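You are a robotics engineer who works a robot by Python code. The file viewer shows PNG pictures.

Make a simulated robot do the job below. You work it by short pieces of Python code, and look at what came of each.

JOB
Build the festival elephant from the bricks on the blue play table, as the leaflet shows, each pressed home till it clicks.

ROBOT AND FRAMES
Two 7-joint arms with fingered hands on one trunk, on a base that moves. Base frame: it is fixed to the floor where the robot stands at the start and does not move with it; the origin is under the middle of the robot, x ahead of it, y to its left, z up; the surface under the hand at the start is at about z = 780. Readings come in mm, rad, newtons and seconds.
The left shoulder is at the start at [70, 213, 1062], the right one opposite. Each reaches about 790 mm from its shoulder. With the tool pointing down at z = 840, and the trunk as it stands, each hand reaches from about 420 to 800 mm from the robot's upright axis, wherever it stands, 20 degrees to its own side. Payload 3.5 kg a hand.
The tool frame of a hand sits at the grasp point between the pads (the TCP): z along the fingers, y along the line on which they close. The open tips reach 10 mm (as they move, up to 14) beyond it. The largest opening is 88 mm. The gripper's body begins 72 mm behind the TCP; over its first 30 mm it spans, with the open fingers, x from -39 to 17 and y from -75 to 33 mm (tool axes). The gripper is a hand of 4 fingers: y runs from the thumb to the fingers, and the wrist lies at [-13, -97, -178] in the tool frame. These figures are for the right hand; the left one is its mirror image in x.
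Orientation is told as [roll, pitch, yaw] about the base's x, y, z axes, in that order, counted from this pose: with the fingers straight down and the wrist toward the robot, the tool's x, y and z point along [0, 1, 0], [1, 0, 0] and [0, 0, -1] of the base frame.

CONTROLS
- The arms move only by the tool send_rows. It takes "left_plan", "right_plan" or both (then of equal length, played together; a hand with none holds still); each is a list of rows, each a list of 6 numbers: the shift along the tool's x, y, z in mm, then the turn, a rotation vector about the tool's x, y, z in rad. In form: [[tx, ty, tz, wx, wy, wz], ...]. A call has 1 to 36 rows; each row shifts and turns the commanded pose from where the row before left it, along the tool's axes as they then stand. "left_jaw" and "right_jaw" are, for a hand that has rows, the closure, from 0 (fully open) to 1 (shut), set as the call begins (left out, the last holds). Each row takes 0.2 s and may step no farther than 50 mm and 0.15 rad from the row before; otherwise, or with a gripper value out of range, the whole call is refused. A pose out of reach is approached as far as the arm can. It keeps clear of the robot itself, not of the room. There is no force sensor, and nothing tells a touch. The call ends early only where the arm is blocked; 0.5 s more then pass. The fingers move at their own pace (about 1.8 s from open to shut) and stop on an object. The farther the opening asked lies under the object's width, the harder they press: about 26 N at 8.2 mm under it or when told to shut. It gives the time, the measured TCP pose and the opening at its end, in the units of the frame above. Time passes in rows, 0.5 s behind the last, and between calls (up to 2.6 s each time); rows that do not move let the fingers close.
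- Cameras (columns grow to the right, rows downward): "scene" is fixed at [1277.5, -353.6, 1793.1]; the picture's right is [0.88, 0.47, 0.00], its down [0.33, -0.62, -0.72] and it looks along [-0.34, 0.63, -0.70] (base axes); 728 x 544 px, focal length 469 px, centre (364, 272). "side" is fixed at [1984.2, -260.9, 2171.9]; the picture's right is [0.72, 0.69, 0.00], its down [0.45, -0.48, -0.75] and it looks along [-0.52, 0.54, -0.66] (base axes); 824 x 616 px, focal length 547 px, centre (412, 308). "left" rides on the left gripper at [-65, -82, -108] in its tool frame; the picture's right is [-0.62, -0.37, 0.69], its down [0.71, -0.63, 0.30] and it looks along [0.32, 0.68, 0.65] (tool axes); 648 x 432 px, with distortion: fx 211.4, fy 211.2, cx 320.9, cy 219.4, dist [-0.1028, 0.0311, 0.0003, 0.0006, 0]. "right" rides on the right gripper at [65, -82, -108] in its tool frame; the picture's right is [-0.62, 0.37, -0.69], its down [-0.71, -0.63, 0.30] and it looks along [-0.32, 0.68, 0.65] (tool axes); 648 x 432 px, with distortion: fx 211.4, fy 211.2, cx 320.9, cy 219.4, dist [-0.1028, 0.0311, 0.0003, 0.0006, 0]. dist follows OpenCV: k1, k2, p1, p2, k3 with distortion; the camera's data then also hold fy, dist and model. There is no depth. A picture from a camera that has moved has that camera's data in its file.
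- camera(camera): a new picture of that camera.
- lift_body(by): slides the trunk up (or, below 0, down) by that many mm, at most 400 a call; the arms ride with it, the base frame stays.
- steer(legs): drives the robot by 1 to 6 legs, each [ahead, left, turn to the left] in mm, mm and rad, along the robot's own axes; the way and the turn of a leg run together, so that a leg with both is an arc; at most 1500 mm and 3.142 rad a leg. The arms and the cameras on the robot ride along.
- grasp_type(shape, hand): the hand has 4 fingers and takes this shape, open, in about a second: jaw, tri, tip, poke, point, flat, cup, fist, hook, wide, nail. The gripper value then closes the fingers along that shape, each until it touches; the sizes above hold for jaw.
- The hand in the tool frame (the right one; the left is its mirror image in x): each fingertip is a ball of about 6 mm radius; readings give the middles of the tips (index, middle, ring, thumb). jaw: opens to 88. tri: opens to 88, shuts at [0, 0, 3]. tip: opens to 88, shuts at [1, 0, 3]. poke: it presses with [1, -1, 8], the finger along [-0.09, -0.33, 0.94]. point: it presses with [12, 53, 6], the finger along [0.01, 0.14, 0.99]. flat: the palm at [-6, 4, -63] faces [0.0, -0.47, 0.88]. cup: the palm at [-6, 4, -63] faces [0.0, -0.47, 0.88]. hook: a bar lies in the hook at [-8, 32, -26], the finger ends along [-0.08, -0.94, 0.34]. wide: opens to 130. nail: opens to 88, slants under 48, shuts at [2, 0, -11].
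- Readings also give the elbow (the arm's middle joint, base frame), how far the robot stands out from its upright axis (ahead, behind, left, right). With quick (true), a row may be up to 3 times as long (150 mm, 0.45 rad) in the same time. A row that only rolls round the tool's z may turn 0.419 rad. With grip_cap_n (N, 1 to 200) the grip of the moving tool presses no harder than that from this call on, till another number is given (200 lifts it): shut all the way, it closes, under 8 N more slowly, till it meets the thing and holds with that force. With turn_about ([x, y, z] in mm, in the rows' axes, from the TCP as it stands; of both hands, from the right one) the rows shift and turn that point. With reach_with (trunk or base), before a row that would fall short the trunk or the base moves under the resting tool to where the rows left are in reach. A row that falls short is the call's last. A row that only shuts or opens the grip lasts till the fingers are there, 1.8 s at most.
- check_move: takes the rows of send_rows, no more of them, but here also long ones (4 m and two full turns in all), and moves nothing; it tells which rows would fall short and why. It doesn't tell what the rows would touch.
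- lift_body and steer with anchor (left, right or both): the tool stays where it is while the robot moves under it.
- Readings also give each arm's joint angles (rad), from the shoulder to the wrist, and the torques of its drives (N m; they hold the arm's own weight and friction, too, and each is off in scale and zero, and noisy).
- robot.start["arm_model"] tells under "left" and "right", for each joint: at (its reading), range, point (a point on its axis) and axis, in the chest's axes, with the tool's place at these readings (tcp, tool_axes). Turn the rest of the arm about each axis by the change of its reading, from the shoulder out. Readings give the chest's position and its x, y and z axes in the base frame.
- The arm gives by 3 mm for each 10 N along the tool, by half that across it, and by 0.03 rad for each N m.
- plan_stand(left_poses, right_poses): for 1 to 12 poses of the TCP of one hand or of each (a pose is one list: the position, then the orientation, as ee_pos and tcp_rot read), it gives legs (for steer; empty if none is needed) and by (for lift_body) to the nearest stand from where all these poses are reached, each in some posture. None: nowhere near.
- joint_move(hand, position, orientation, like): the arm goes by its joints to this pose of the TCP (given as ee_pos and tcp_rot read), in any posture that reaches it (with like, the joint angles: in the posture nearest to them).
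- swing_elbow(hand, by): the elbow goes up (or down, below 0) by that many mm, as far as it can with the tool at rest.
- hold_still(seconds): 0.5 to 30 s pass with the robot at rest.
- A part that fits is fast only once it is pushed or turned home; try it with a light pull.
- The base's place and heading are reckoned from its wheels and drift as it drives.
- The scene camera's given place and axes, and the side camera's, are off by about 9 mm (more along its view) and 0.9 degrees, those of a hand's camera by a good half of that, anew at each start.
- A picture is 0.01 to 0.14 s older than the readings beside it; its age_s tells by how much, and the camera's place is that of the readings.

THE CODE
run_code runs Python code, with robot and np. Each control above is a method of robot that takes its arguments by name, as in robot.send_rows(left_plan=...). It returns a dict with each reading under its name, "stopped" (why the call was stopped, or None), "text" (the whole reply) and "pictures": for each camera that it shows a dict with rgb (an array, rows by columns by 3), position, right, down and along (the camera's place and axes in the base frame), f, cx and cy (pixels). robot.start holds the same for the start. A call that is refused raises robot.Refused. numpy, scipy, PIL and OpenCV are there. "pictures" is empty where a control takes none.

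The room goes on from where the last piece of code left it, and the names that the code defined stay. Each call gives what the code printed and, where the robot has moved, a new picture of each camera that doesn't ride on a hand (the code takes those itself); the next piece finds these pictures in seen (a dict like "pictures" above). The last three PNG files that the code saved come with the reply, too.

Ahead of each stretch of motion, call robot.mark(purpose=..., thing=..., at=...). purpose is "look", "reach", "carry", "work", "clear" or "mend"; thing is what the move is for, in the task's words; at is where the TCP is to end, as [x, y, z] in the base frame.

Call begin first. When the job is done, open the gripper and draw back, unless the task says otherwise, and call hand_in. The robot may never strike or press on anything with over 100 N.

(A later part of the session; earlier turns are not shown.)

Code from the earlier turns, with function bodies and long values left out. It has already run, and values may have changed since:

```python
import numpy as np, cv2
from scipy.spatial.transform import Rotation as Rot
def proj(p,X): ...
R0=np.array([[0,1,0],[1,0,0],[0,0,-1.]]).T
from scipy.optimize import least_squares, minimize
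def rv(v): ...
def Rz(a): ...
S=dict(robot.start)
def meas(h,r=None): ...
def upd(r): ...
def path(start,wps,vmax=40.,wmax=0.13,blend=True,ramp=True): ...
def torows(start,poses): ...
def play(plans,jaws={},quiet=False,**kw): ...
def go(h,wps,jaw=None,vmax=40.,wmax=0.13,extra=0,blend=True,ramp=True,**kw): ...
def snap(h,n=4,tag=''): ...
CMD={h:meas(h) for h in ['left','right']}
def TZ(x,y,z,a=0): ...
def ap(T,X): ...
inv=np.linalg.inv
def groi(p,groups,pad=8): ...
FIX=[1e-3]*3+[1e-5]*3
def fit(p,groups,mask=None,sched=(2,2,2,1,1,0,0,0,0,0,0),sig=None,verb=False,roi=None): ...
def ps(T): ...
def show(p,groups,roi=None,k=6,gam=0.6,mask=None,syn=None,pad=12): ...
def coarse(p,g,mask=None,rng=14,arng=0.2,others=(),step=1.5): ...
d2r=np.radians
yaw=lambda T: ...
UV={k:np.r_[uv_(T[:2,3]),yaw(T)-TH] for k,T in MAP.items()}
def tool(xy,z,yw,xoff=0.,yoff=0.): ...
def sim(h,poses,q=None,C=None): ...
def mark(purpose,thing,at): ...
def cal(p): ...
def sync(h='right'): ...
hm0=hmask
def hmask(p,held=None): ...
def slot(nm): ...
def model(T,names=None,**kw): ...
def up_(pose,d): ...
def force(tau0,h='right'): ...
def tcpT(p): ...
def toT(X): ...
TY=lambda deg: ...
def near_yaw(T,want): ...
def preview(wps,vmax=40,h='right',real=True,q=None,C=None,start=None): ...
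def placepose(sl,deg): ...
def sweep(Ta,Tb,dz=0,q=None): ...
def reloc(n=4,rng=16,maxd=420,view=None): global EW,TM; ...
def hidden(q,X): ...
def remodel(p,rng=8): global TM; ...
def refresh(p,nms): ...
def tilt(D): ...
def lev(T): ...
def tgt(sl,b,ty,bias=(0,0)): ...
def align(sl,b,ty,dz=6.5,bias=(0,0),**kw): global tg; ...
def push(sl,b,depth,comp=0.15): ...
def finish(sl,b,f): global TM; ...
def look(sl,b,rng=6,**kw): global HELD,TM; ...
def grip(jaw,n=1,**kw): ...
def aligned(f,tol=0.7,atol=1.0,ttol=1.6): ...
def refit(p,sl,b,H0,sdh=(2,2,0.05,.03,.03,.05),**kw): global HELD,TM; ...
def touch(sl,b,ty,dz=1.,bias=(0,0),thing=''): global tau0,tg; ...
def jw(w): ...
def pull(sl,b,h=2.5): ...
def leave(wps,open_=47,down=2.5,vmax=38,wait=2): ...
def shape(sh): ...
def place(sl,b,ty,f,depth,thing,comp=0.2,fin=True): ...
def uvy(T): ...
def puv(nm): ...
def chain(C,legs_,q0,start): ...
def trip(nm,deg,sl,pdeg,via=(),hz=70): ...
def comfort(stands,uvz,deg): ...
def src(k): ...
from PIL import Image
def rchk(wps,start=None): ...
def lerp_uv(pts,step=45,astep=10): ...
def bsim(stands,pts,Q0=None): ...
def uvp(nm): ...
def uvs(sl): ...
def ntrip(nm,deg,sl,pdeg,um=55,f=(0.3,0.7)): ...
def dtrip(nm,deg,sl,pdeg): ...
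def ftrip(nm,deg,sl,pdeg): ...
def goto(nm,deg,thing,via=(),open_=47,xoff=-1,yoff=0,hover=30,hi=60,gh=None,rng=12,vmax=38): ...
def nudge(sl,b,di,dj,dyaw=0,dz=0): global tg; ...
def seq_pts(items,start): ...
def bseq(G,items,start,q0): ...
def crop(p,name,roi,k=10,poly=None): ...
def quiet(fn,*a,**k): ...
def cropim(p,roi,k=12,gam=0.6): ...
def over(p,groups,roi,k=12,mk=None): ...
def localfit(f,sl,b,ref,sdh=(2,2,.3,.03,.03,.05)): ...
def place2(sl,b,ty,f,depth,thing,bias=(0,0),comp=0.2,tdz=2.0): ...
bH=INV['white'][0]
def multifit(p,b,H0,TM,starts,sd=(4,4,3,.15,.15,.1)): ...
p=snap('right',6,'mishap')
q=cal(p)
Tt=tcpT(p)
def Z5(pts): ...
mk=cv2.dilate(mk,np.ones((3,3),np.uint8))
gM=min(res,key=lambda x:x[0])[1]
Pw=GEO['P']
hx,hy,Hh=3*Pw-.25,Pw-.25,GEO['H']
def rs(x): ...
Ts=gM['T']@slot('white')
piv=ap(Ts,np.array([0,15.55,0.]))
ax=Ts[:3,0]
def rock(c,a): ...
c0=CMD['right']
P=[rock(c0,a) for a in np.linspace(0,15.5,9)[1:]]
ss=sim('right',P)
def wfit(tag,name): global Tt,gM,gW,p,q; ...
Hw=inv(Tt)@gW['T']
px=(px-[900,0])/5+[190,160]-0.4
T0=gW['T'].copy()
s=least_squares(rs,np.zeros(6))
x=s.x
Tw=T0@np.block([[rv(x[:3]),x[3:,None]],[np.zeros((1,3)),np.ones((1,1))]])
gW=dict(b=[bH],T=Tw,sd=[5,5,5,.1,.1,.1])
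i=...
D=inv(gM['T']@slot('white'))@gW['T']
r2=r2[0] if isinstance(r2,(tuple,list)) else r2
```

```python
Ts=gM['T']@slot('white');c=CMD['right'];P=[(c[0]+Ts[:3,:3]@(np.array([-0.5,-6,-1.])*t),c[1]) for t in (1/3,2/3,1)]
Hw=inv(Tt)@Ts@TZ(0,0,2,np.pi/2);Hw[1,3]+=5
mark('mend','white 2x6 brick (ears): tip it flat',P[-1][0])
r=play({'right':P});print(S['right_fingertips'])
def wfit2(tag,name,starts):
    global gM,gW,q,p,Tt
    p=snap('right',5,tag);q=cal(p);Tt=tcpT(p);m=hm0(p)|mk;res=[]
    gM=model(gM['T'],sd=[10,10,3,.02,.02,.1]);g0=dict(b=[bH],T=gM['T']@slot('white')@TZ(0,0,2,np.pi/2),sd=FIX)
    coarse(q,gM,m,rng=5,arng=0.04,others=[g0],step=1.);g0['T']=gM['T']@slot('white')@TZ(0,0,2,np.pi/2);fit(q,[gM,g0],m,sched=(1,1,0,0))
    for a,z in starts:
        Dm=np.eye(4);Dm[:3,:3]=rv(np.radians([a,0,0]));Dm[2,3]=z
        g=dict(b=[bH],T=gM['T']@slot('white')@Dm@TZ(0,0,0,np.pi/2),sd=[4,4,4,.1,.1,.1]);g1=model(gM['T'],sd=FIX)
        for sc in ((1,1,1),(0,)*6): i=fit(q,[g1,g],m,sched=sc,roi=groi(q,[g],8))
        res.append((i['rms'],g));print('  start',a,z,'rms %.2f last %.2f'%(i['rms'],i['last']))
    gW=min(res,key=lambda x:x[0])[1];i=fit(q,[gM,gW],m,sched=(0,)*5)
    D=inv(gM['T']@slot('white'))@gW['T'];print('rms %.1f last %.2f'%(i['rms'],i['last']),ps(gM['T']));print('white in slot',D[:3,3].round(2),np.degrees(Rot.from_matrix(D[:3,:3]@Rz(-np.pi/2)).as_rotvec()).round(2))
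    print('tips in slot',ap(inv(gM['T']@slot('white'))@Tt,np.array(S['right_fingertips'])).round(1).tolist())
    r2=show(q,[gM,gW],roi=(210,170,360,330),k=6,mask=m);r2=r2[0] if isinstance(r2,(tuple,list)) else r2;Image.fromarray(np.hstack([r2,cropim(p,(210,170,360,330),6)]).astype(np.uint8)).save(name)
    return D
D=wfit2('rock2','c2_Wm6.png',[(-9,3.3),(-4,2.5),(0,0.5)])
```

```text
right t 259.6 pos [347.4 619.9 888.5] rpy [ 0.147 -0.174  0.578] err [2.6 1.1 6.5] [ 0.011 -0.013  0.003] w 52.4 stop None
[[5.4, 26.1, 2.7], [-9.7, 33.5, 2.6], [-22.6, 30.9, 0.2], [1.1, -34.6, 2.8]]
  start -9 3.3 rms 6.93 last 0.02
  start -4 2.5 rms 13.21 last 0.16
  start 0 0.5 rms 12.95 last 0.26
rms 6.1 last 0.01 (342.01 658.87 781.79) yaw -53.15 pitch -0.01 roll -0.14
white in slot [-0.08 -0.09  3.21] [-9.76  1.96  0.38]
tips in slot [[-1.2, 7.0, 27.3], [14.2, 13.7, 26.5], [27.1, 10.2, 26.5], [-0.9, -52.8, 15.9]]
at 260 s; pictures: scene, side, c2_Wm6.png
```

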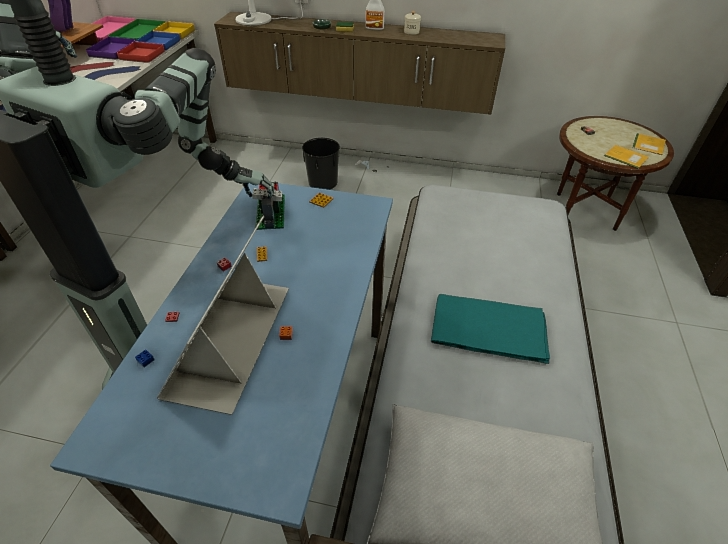

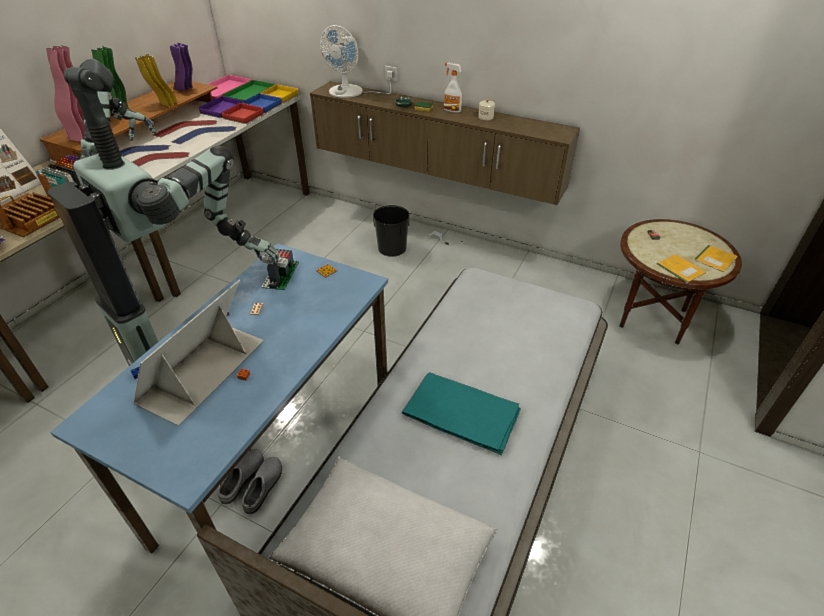

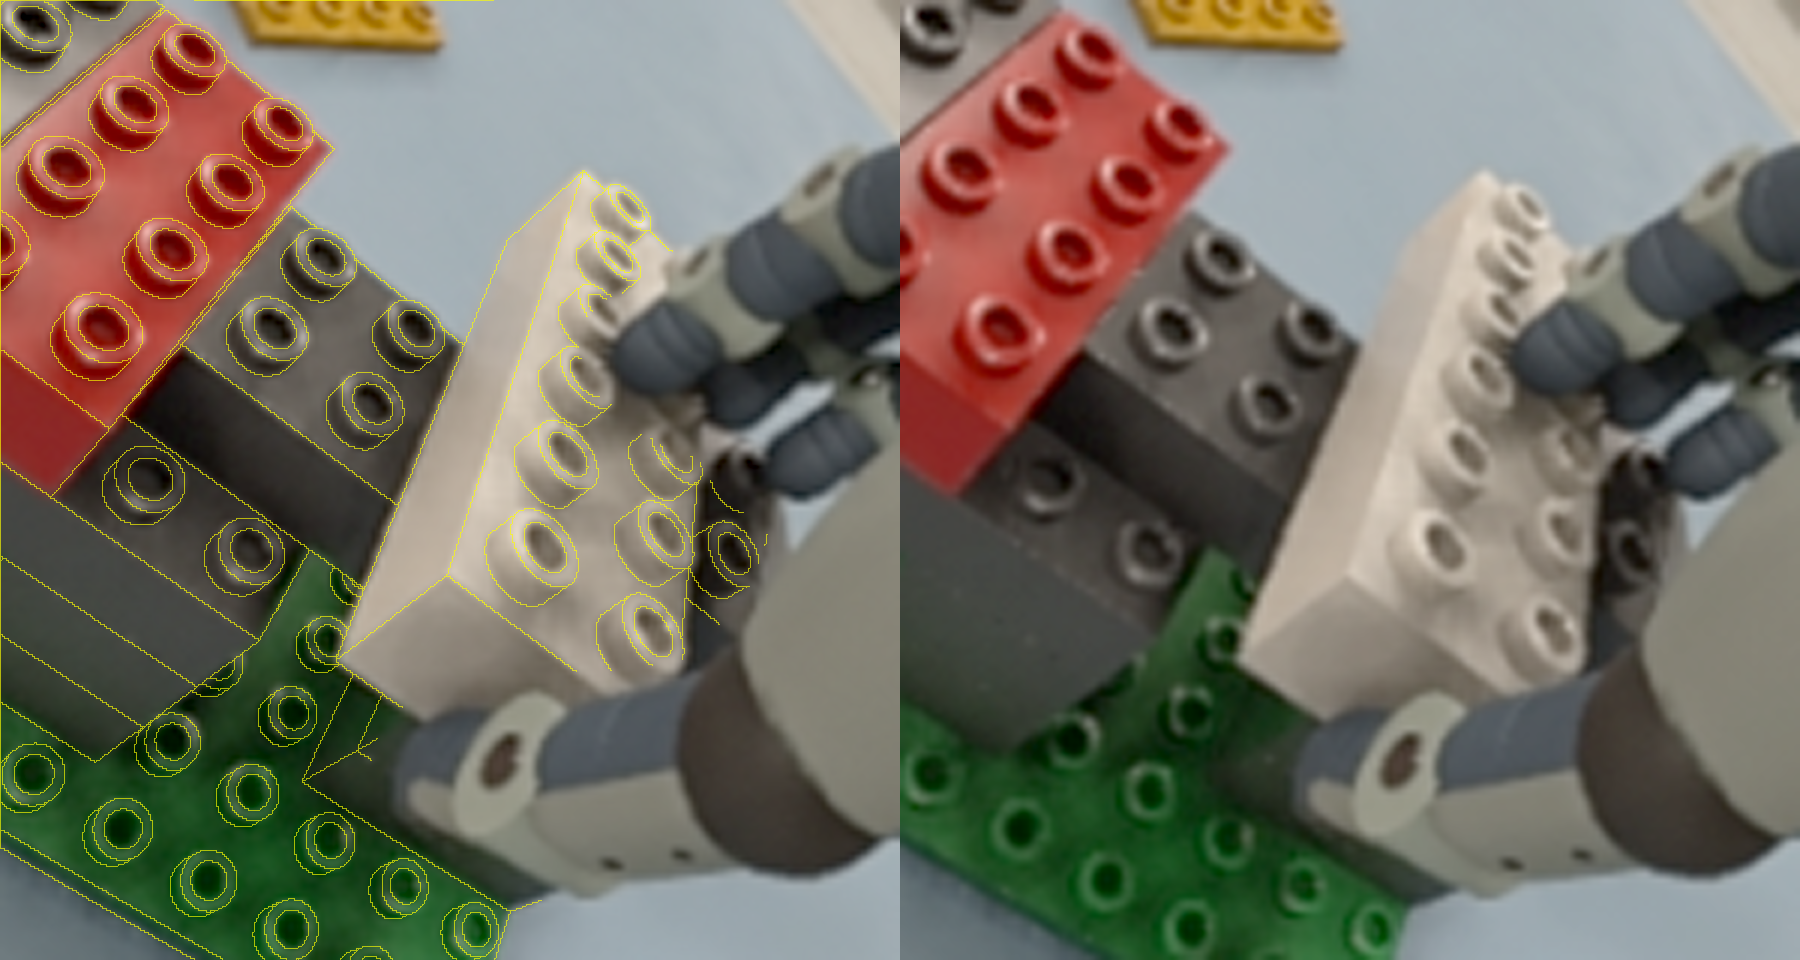

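```python
TM=TZ(*gM['T'][:2,3],gM['T'][2,3],yaw(gM['T']));Ts=TM@slot('white');c=CMD['right']
hov=tool(Ts[:2,3],Ts[2,3]+58,near_yaw(TM,TY(16)),-1,0)
P=[up_(c,6.5),up_(c,13),up_(c,21)];P+=path(up_(c,21),[(up_(c,32)[0],c[1]),hov],14,0.07,True,False) if False else path(P[-1],[up_(c,31),hov],14,0.07)
print(len(P),robot.check_move(right_plan=torows(c,P))['text'].split('\n')[0])
mark('mend','white 2x6 brick (ears): let it settle on the studs',hov[0])
r=play({'right':P},{'right':0.1});print(S['right_fingertips'])
mk=np.zeros_like(mk)
D=wfit2('rel','c2_Wm7.png',[(-9,3.3),(-4,3),(0,3.3)])
```

```text
8 every row is in reach
right t 262.4 pos [363.  634.  922.3] rpy [0.003 0.001 0.648] err [ 2.6 -0.4  0.4] [0.002 0.003 0.005] w 111.7 stop None
[[5.6, 62.7, -5.6], [-9.5, 64.7, -3.9], [-23.1, 65.4, -8.5], [-0.1, -65.1, -8.0]]
  start -9 3.3 rms 15.43 last 0.47
  start -4 3 rms 14.99 last 0.28
  start 0 3.3 rms 14.74 last 0.17
rms 11.8 last 0.19 (348.74 661.91 782.93) yaw -51.47 pitch -1.48 roll -1.01
white in slot [-3.69 -7.7   9.35] [-6.74  3.61 -0.88]
tips in slot [[-1.2, 54.0, 63.0], [13.9, 55.7, 60.9], [27.6, 56.0, 65.1], [1.4, -73.9, 63.2]]
at 262 s; pictures: scene, side, c2_Wm7.png
```

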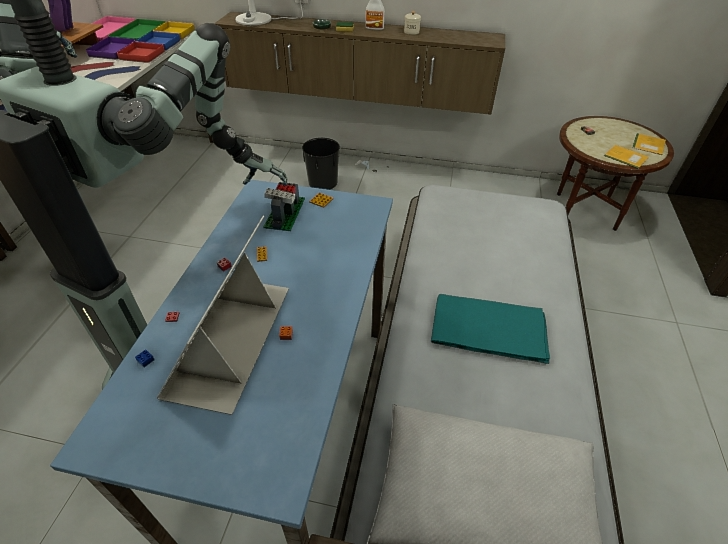

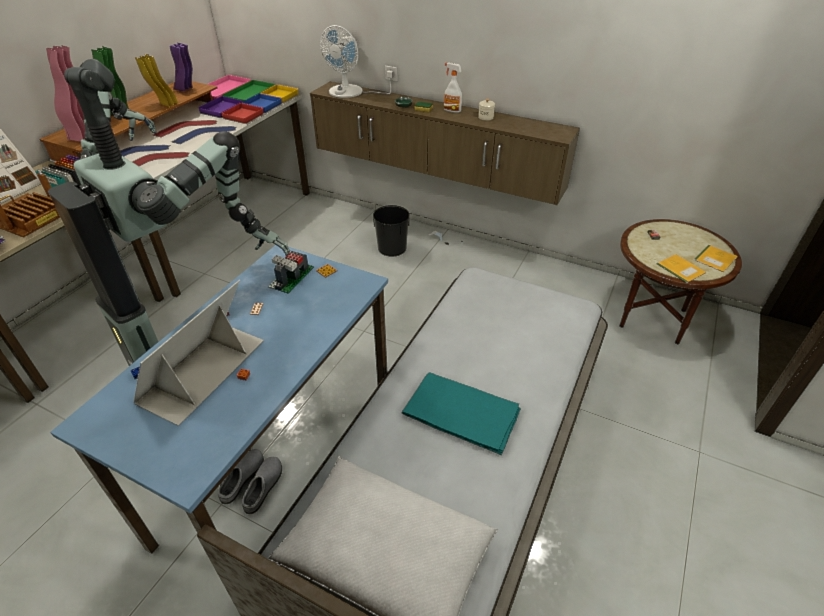

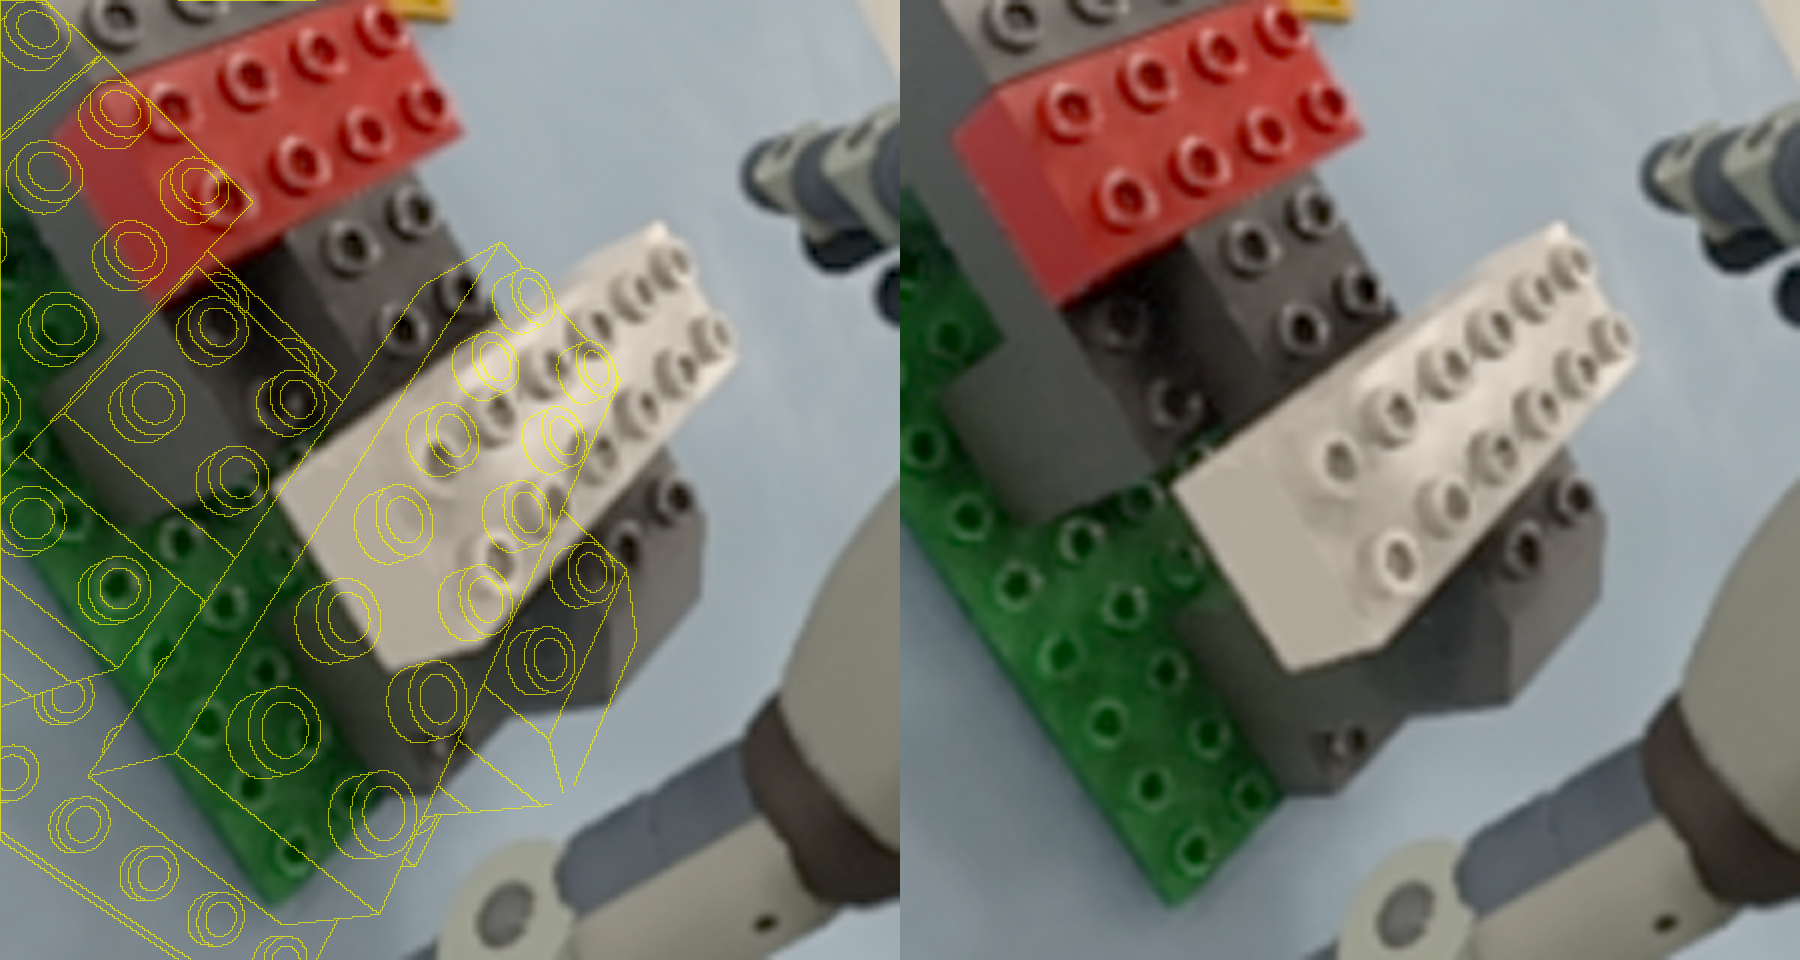

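```python
m=hm0(p)
def model_from_px(q,pts,T0):
    obj=np.array([a for a,b in pts],float);px=np.array([b for a,b in pts],float)
    s=least_squares(lambda x:(np.array(proj(q,ap(TZ(x[0],x[1],x[3],x[2]),obj)))-px).ravel(),[T0[0,3],T0[1,3],yaw(T0),781.]);print('px res',np.abs(s.fun).max().round(1));x=s.x;return TZ(x[0],x[1],x[3],x[2])
def ij(i,j,z,st=0): return [(i-6)*15.8,(j-3)*15.8,6.3+z*18.96+st]
Z6=lambda x,y:((x-900)/6+210-.4,y/6+170-.4)
T1=model_from_px(q,[(ij(5,5,4),Z6(1365,132)),(ij(5,1,3),Z6(1057,308)),(ij(3,1,3),Z6(955,135)),(ij(12,0,0),Z6(1175,900)),(ij(9.5,3.5,5,4.15),Z6(1578,497)),(ij(4.5,1.5,4,4.15),Z6(1133,197))],TM);print(ps(T1))
gM=model(T1,sd=[10,10,3,.02,.02,.1])
px=np.array([Z6(*a) for a in [(1175,488),(1558,224),(1342,460),(1398,413),(1450,370),(1576,262),(1450,497),(1400,560),(1292,672),(1380,647),(1636,355)]])
obj=np.array([[-hx,hy,0],[hx,hy,Hh],[-2.5*Pw,Pw/2,Hh+4.15],[-1.5*Pw,Pw/2,Hh+4.15],[-.5*Pw,Pw/2,Hh+4.15],[2.5*Pw,Pw/2,Hh+4.15],[-1.5*Pw,-Pw/2,Hh+4.15],[-2.5*Pw,-Pw/2,Hh+4.15],[-hx,-hy,0],[-hx,-hy,Hh],[hx,-hy,Hh]])
T0=T1@slot('white')@TZ(0,0,3,np.pi/2);s=least_squares(rs,np.zeros(6));print(np.abs(s.fun).max());x=s.x;Tw=T0@np.block([[rv(x[:3]),x[3:,None]],[np.zeros((1,3)),np.ones((1,1))]])
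gW=dict(b=[bH],T=Tw,sd=[5,5,5,.1,.1,.1])
for sc in ((2,1,1,0,0,0),(0,)*6): i=fit(q,[gM,gW],m,sched=sc)
D=inv(gM['T']@slot('white'))@gW['T'];print('rms %.1f last %.2f'%(i['rms'],i['last']),ps(gM['T']));print('white in slot',D[:3,3].round(2),np.degrees(Rot.from_matrix(D[:3,:3]@Rz(-np.pi/2)).as_rotvec()).round(2))
print('model uv',toT(gM['T'][:3,3]).round(1),np.degrees(yaw(gM['T'])-TY(0)))
r2=show(q,[gM,gW],roi=(170,110,360,330),k=5,mask=m);r2=r2[0] if isinstance(r2,(tuple,list)) else r2;Image.fromarray(np.hstack([r2,cropim(p,(170,110,360,330),5)]).astype(np.uint8)).save('c2_Wm8.png')
s0=robot.start['pictures']['scene'];s1=snap('scene',6,'m2')
Image.fromarray(np.hstack([cropim(s0,(230,165,345,245),8,0.7),cropim(s1,(230,165,345,245),8,0.7)])).save('c2_Wm9.png')
print([k for k in UV], UV.get('plate',UV.get('base')))
```

```text
px res 0.7
(389.43 683.28 779.33) yaw -69.10 pitch 0.00 roll 0.00
0.8510002954567994
rms 5.9 last 0.01 (387.40 682.30 781.20) yaw -68.80 pitch -0.13 roll -0.26
white in slot [-0.06 -0.63  3.48] [-8.12  0.88  0.05]
model uv [202.9 944.8 781.2] -88.01324813240424
['A', 'B', 'C', 'D', 'E', 'F', 'G', 'H', 'I', 'J', 'K', 'L', 'white', 'orange', 'blue', 'red24', 'redpl', 'red22', 'yel24', 'yel44', 'base', 'A2'] [144.64608031 937.43057148  -1.29535261]
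at 262 s; pictures: c2_Wm8.png, c2_Wm9.png
```

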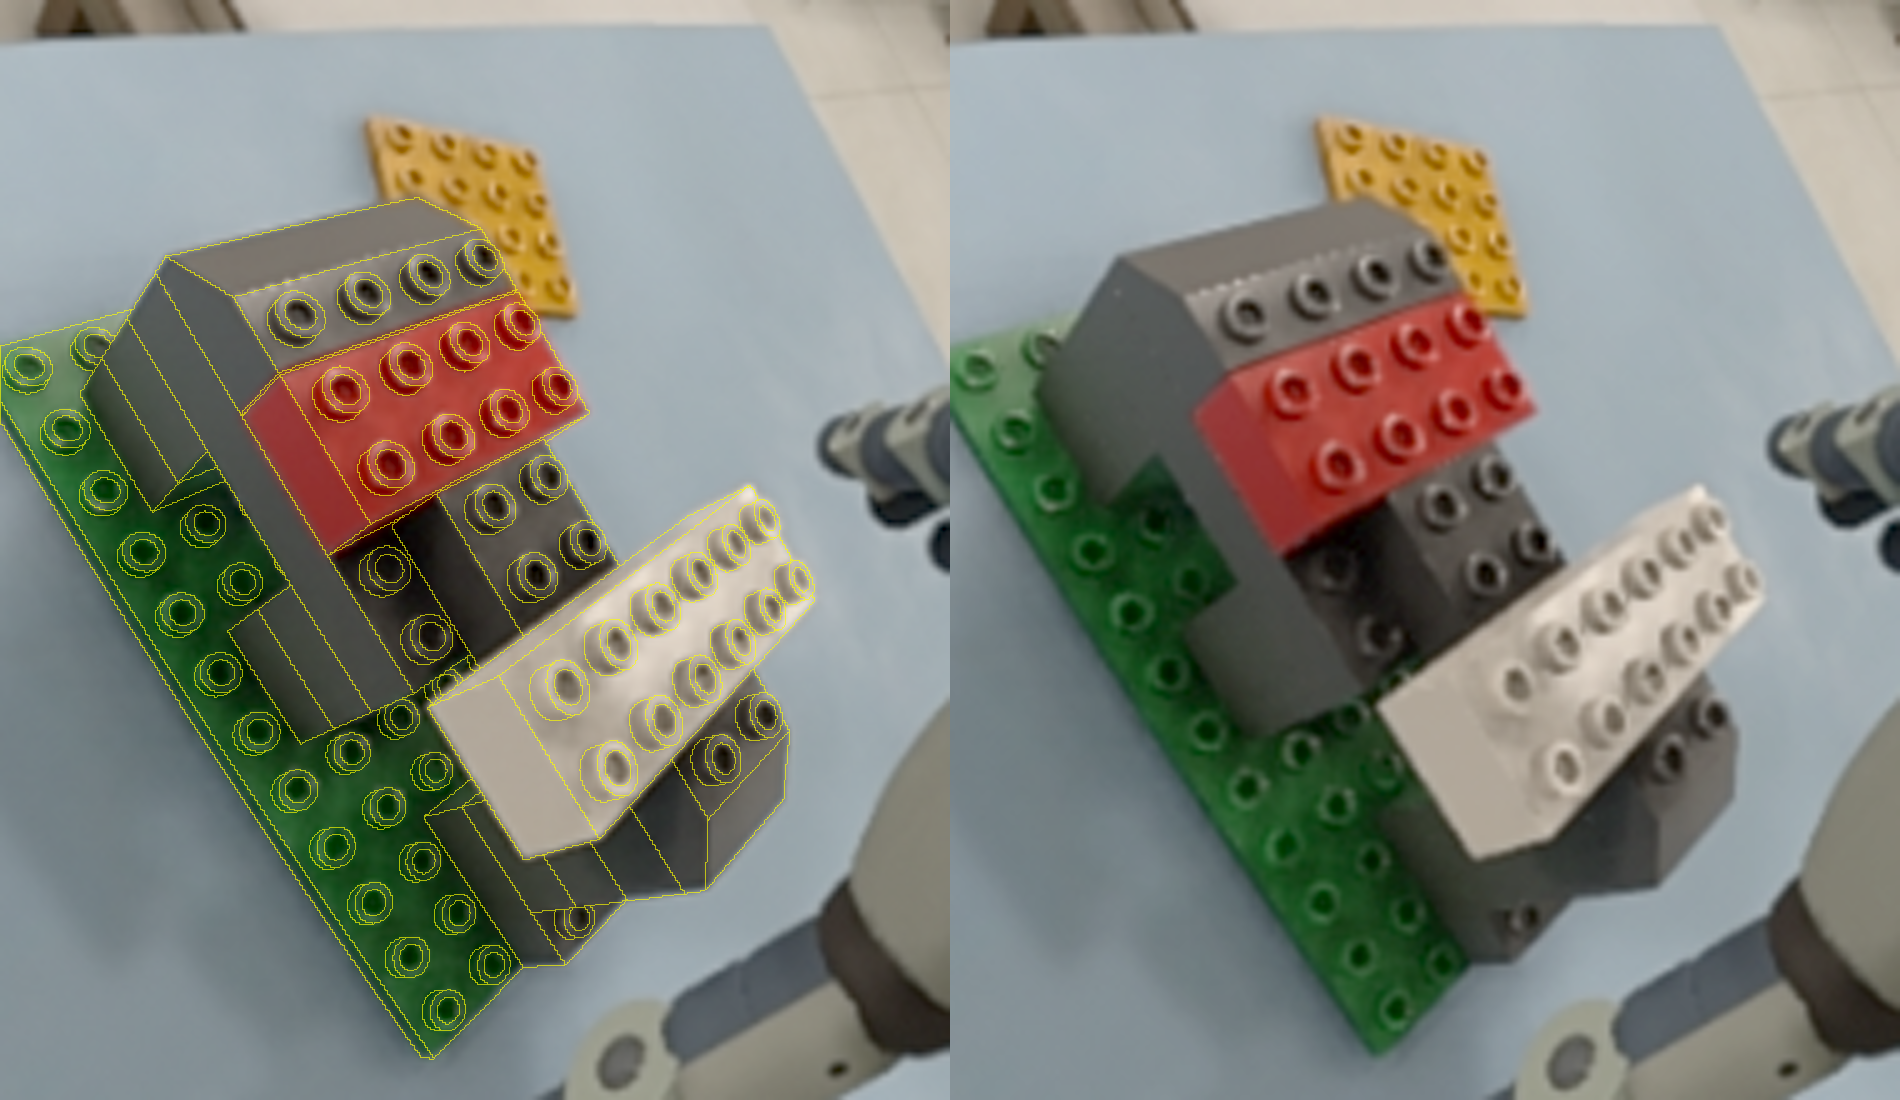

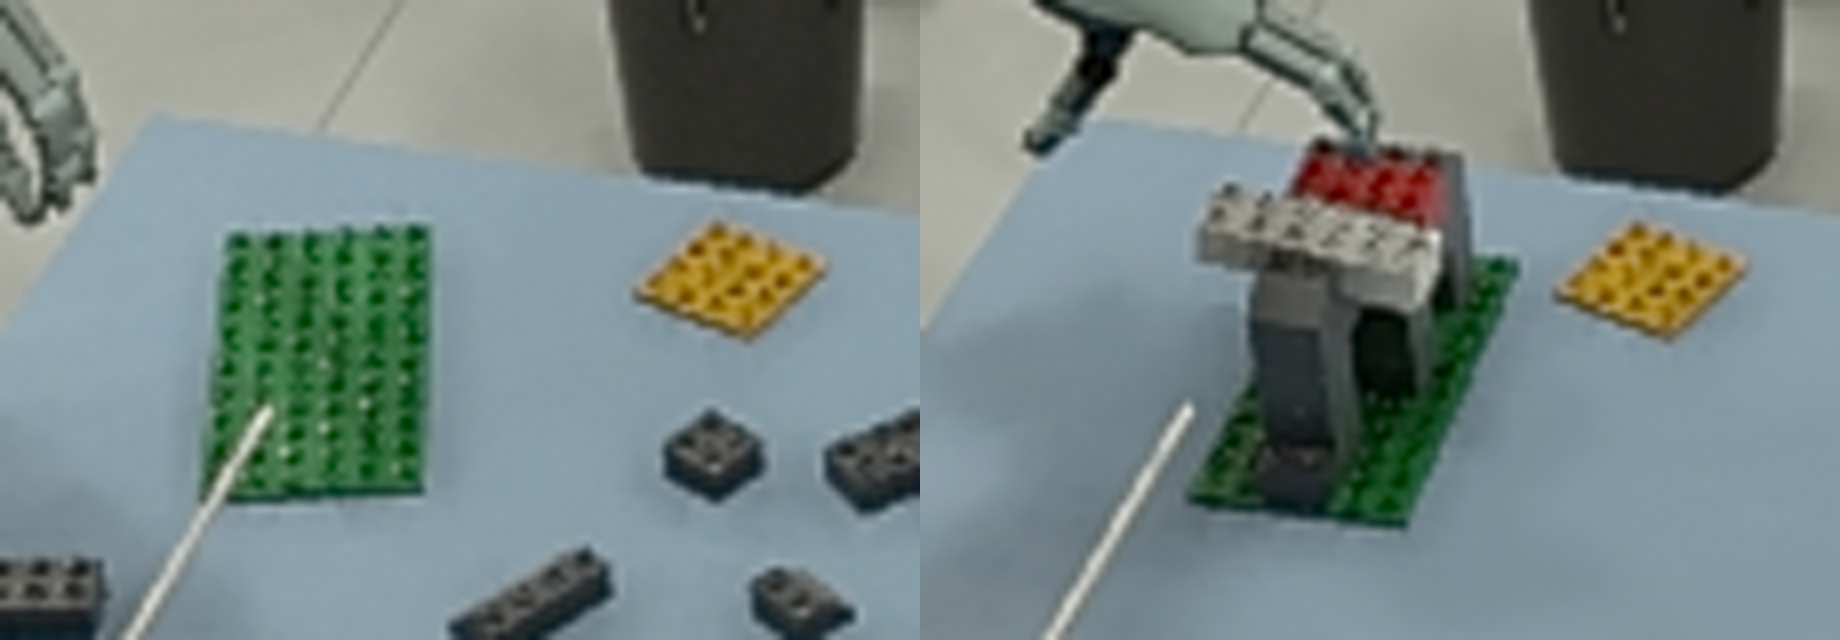

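```python
TM=TZ(*gM['T'][:2,3],gM['T'][2,3],yaw(gM['T']));Ts=TM@slot('white')
hov=tool(Ts[:2,3],Ts[2,3]+23.1+9+14,near_yaw(TM,TY(2)),0,0)
mark('mend','white 2x6 brick (ears): press it home from the top',hov[0]-[0,0,14])
shape('tri');sync();ss=preview([hov])
r=go('right',[up_(hov,6),hov],jaw=1.0,vmax=12,extra=3);print(S['right_fingertips'],S['right_width'])
gW0=D.copy()
def wfit3(tag,name,starts,sl='white',b=None,rot=np.pi/2,roi=(210,170,360,330),m=None):
    global gM,gW,q,p,Tt,TM
    b=b or bH;p=snap('right',5,tag);q=cal(p);Tt=tcpT(p);m=hmask(p) if m is None else m;res=[]
    gM=model(TM,sd=[10,10,3,.02,.02,.1]);g0=dict(b=[b],T=TM@slot(sl)@TZ(0,0,2,rot),sd=FIX)
    coarse(q,gM,m,rng=5,arng=0.04,others=[g0],step=1.);g0['T']=gM['T']@slot(sl)@TZ(0,0,2,rot);fit(q,[gM,g0],m,sched=(1,1,0,0))
    for a,z in starts:
        Dm=np.eye(4);Dm[:3,:3]=rv(np.radians([a,0,0]));Dm[2,3]=z
        g=dict(b=[b],T=gM['T']@slot(sl)@Dm@TZ(0,0,0,rot),sd=[1,1,4,.1,.1,.03]);g1=model(gM['T'],sd=FIX)
        for sc in ((1,1,1),(0,)*6): i=fit(q,[g1,g],m,sched=sc,roi=groi(q,[g],8))
        res.append((i['rms'],g))
    gW=min(res,key=lambda x:x[0])[1];i=fit(q,[gM,gW],m,sched=(0,)*5);TM=gM['T']
    D=inv(TM@slot(sl))@gW['T'];print('rms %.1f last %.2f'%(i['rms'],i['last']),ps(TM));print(sl,'in slot',D[:3,3].round(2),np.degrees(Rot.from_matrix(D[:3,:3]@Rz(-rot)).as_rotvec()).round(2))
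    print('tips in slot',ap(inv(TM@slot(sl))@Tt,np.array(S['right_fingertips'])).round(1).tolist())
    r2=show(q,[gM,gW],roi=roi,k=6,mask=m);r2=r2[0] if isinstance(r2,(tuple,list)) else r2;Image.fromarray(np.hstack([r2,cropim(p,roi,6)]).astype(np.uint8)).save(name)
    return D
D=wfit3('shut','c2_Wn1.png',[(-8,3.4)])
```

```text
tri 80.7 [[7.4, 48.8, 1.9], [-7.1, 50.7, 2.9], [-21.3, -6.1, -42.8], [0.4, -50.8, 0.3]]
rows 4 e 0 leaf 263 self 47 q [1.95 0.06 0.31 1.92 0.94 0.12 1.33] q4max 2.07 worst leaf (262, 13) lowest arm z 1047
every row is in reach
right t 265.6 pos [398.7 653.1 908. ] rpy [-0.001  0.     0.369] err [-0.1  0.3 -1.4] [-0.001 -0.    -0.001] w 30.9 stop None
[[8.2, 16.1, 3.1], [-7.4, 21.2, 3.1], [-20.5, -6.2, -45.5], [-0.2, -22.5, 1.2]] 30.9
rms 5.9 last 0.01 (387.42 682.60 780.08) yaw -68.69 pitch -0.05 roll -0.23
white in slot [-0.08 -0.23  3.08] [-7.96  0.79 -0.07]
tips in slot [[-8.1, 15.4, 42.7], [7.6, 20.5, 42.7], [20.6, -7.2, 91.2], [0.2, -23.2, 44.5]]
at 266 s; pictures: scene, side, c2_Wn1.png
```

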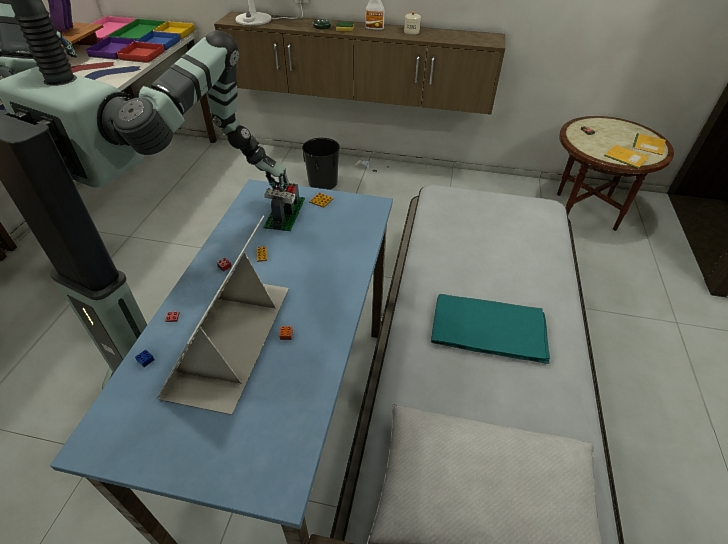

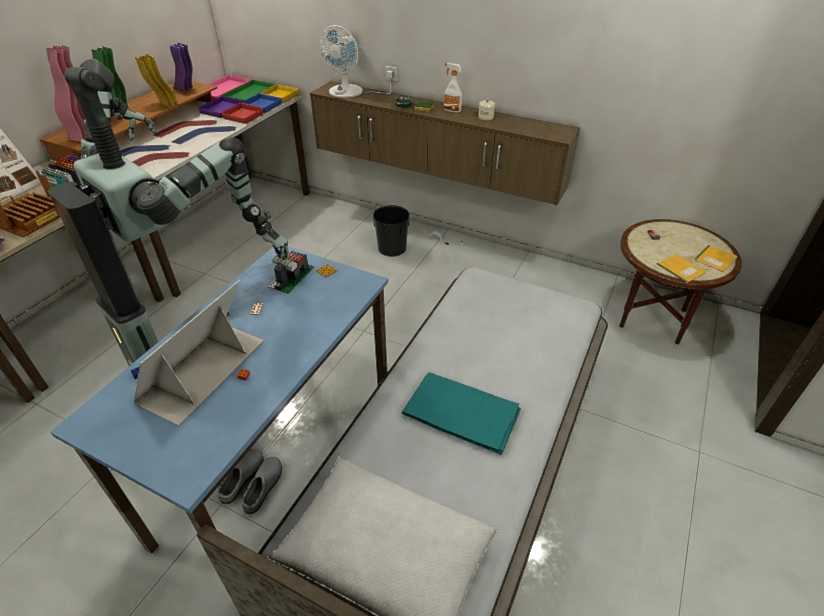

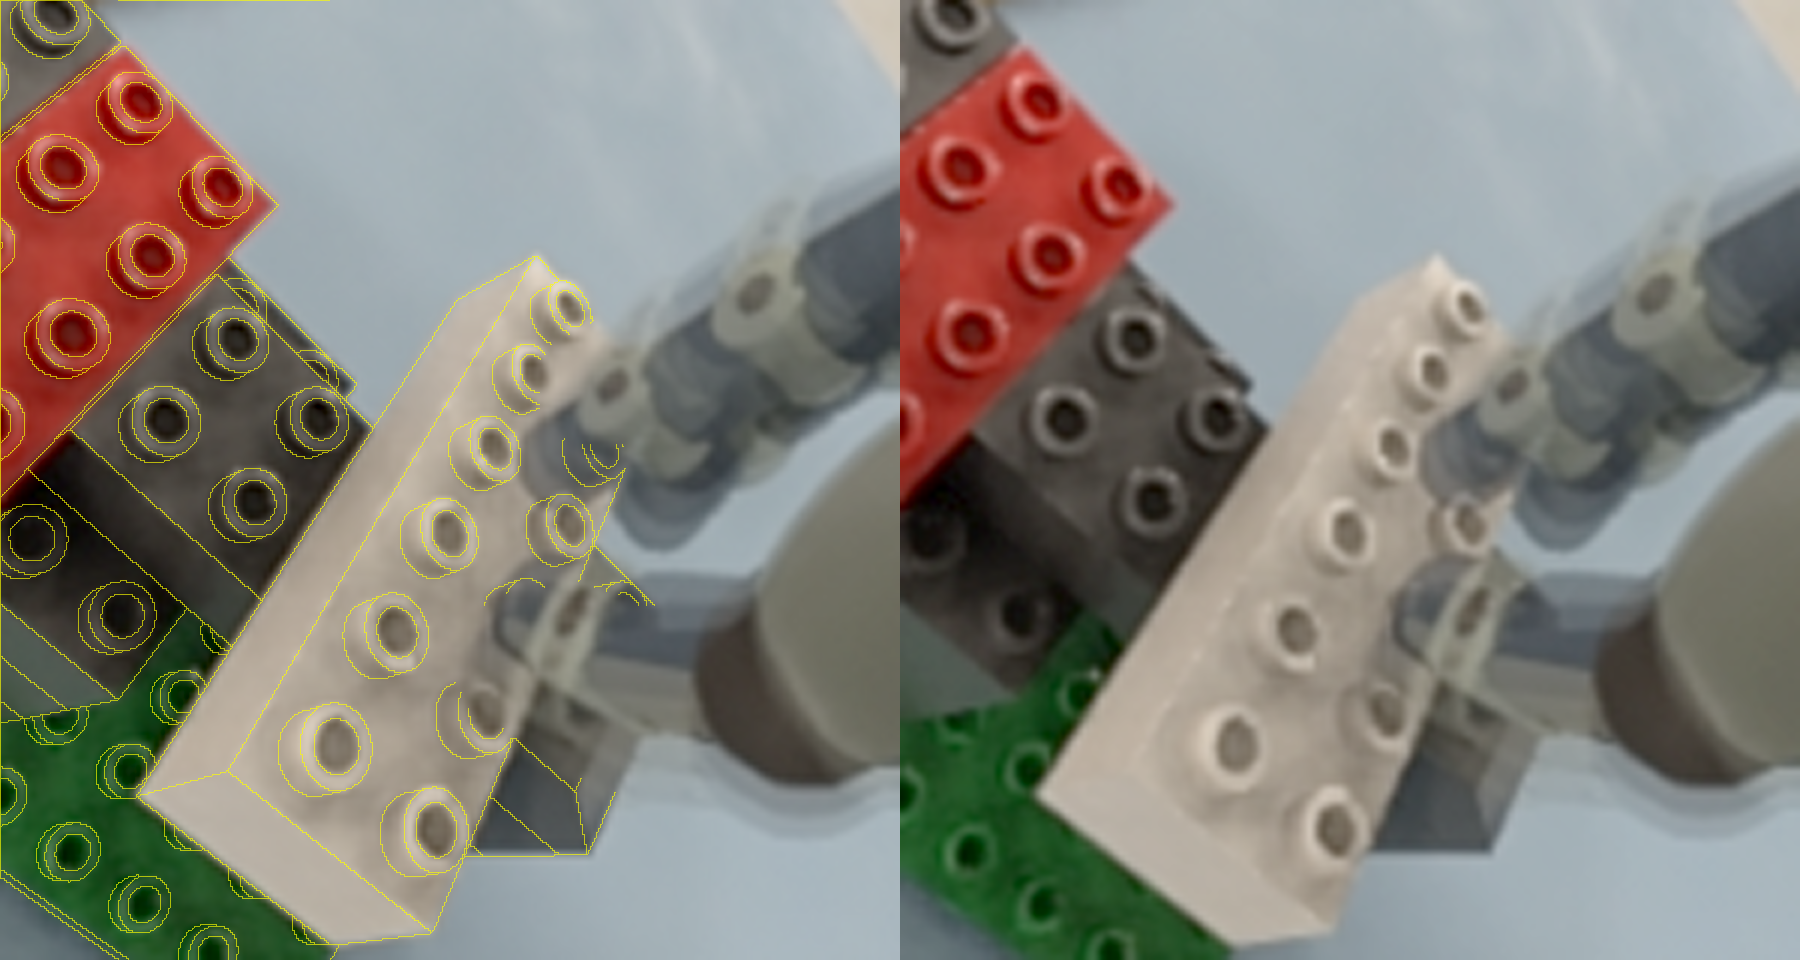

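```python
r=robot.camera(camera='right');upd(r);print(S['right_fingertips'],S['right_width'])
D=wfit3('shut2','c2_Wn2.png',[(-8,3.2)])
```

```text
[[8.2, 16.1, 3.1], [-7.4, 21.2, 3.1], [-20.5, -6.2, -45.5], [-0.2, -22.5, 1.2]] 30.9
rms 6.7 last 0.01 (387.41 682.59 780.09) yaw -68.68 pitch -0.05 roll -0.22
white in slot [-0.1  -0.22  3.08] [-7.93  0.83 -0.07]
tips in slot [[-8.1, 15.4, 42.7], [7.6, 20.5, 42.7], [20.6, -7.1, 91.2], [0.2, -23.2, 44.5]]
at 266 s; pictures: c2_Wn2.png
```

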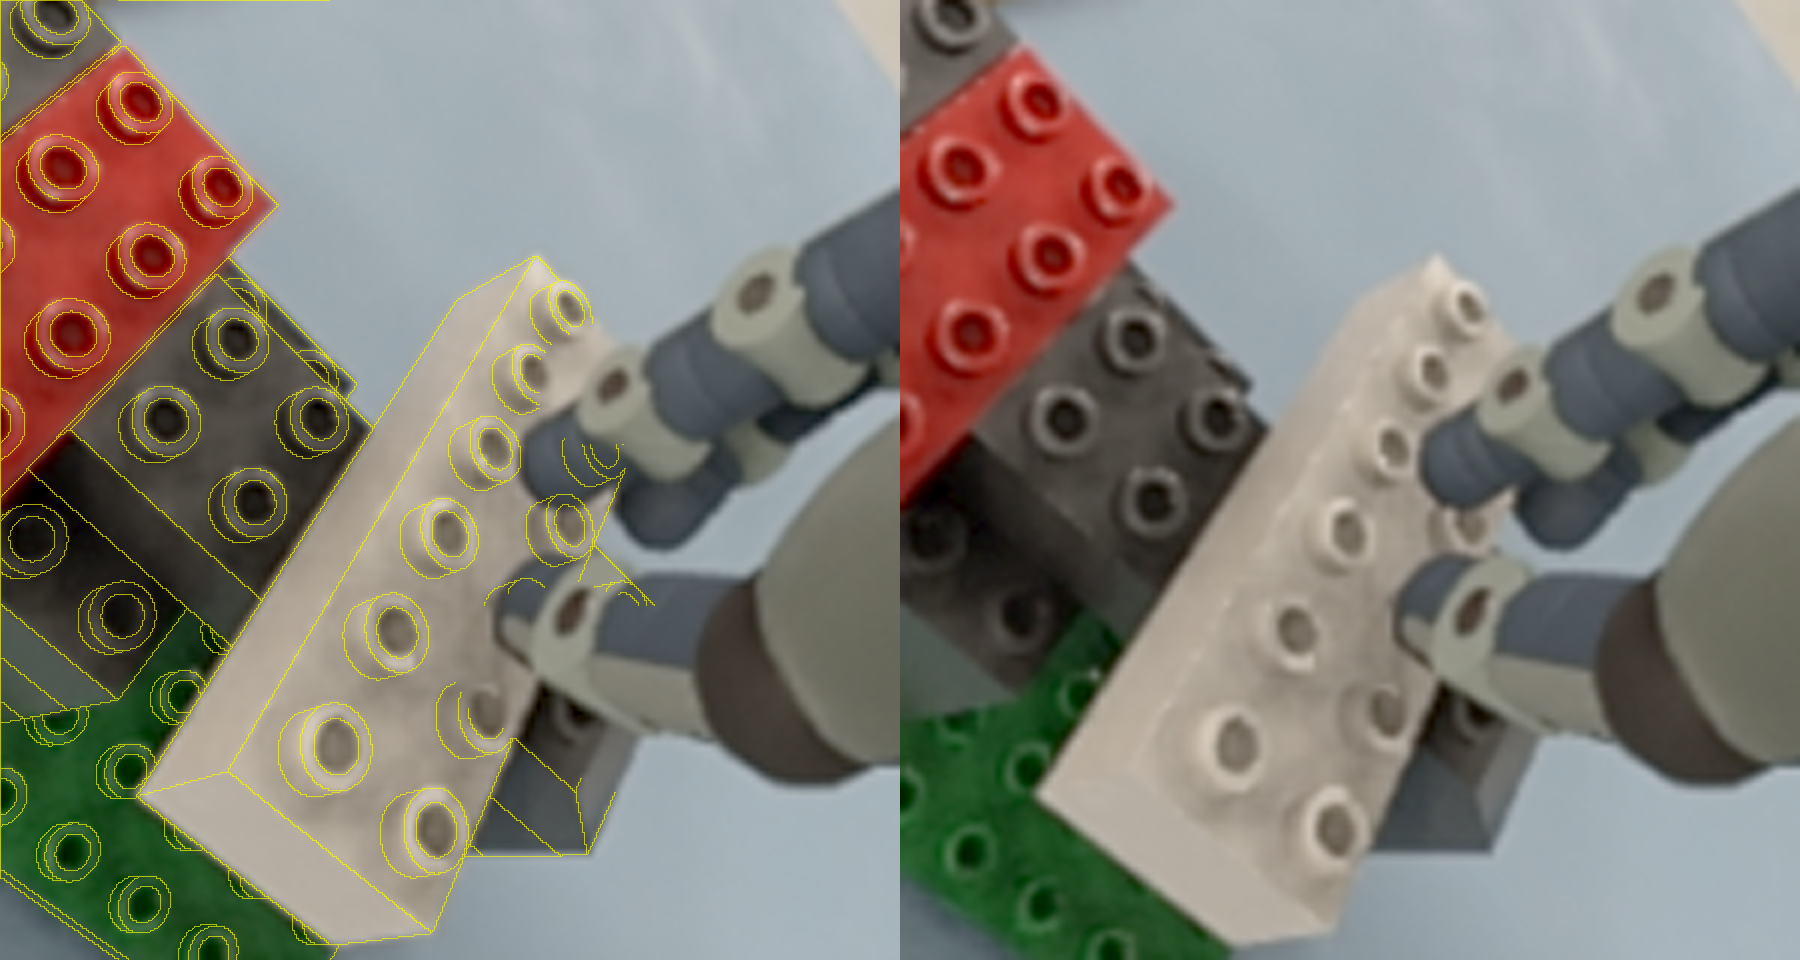

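```python
Ts=TM@slot('white');sync();tau0=S['right_joint torques']
def at_slot(sl,di,dj,z,deg): Ts=TM@slot(sl);return ap(Ts,np.array([di,dj,z],float)),Rz(near_yaw(TM,TY(deg)))@R0
t1=at_slot('white',0,-2.5,36,2);tg=t1
r=go('right',[t1],vmax=5,blend=False);print(S['right_fingertips'],'force',(tg[1].T@force(tau0)).round(1))
D=wfit3('t1','c2_Wn3.png',[(-8,3.2),(-4,2.5)])
```

```text
right t 267.7 pos [396.6 652.9 900. ] rpy [-0.001  0.     0.369] err [-0.4  0.4  1.7] [-0.001 -0.    -0.003] w 0.0 stop None
[[6.8, -1.0, 2.2], [-8.8, -0.9, 1.7], [-21.1, -6.6, -50.3], [0.5, 2.4, -0.5]] force [ 0.  -0.2  0. ]
rms 5.7 last 0.01 (387.68 682.58 781.22) yaw -68.71 pitch -0.05 roll -0.18
white in slot [-0.09 -0.28  3.23] [-8.08  0.5  -0.09]
tips in slot [[-7.4, -3.8, 34.4], [8.2, -3.8, 34.9], [20.5, -9.7, 86.9], [-1.1, -0.4, 37.1]]
at 268 s; pictures: scene, side, c2_Wn3.png
```

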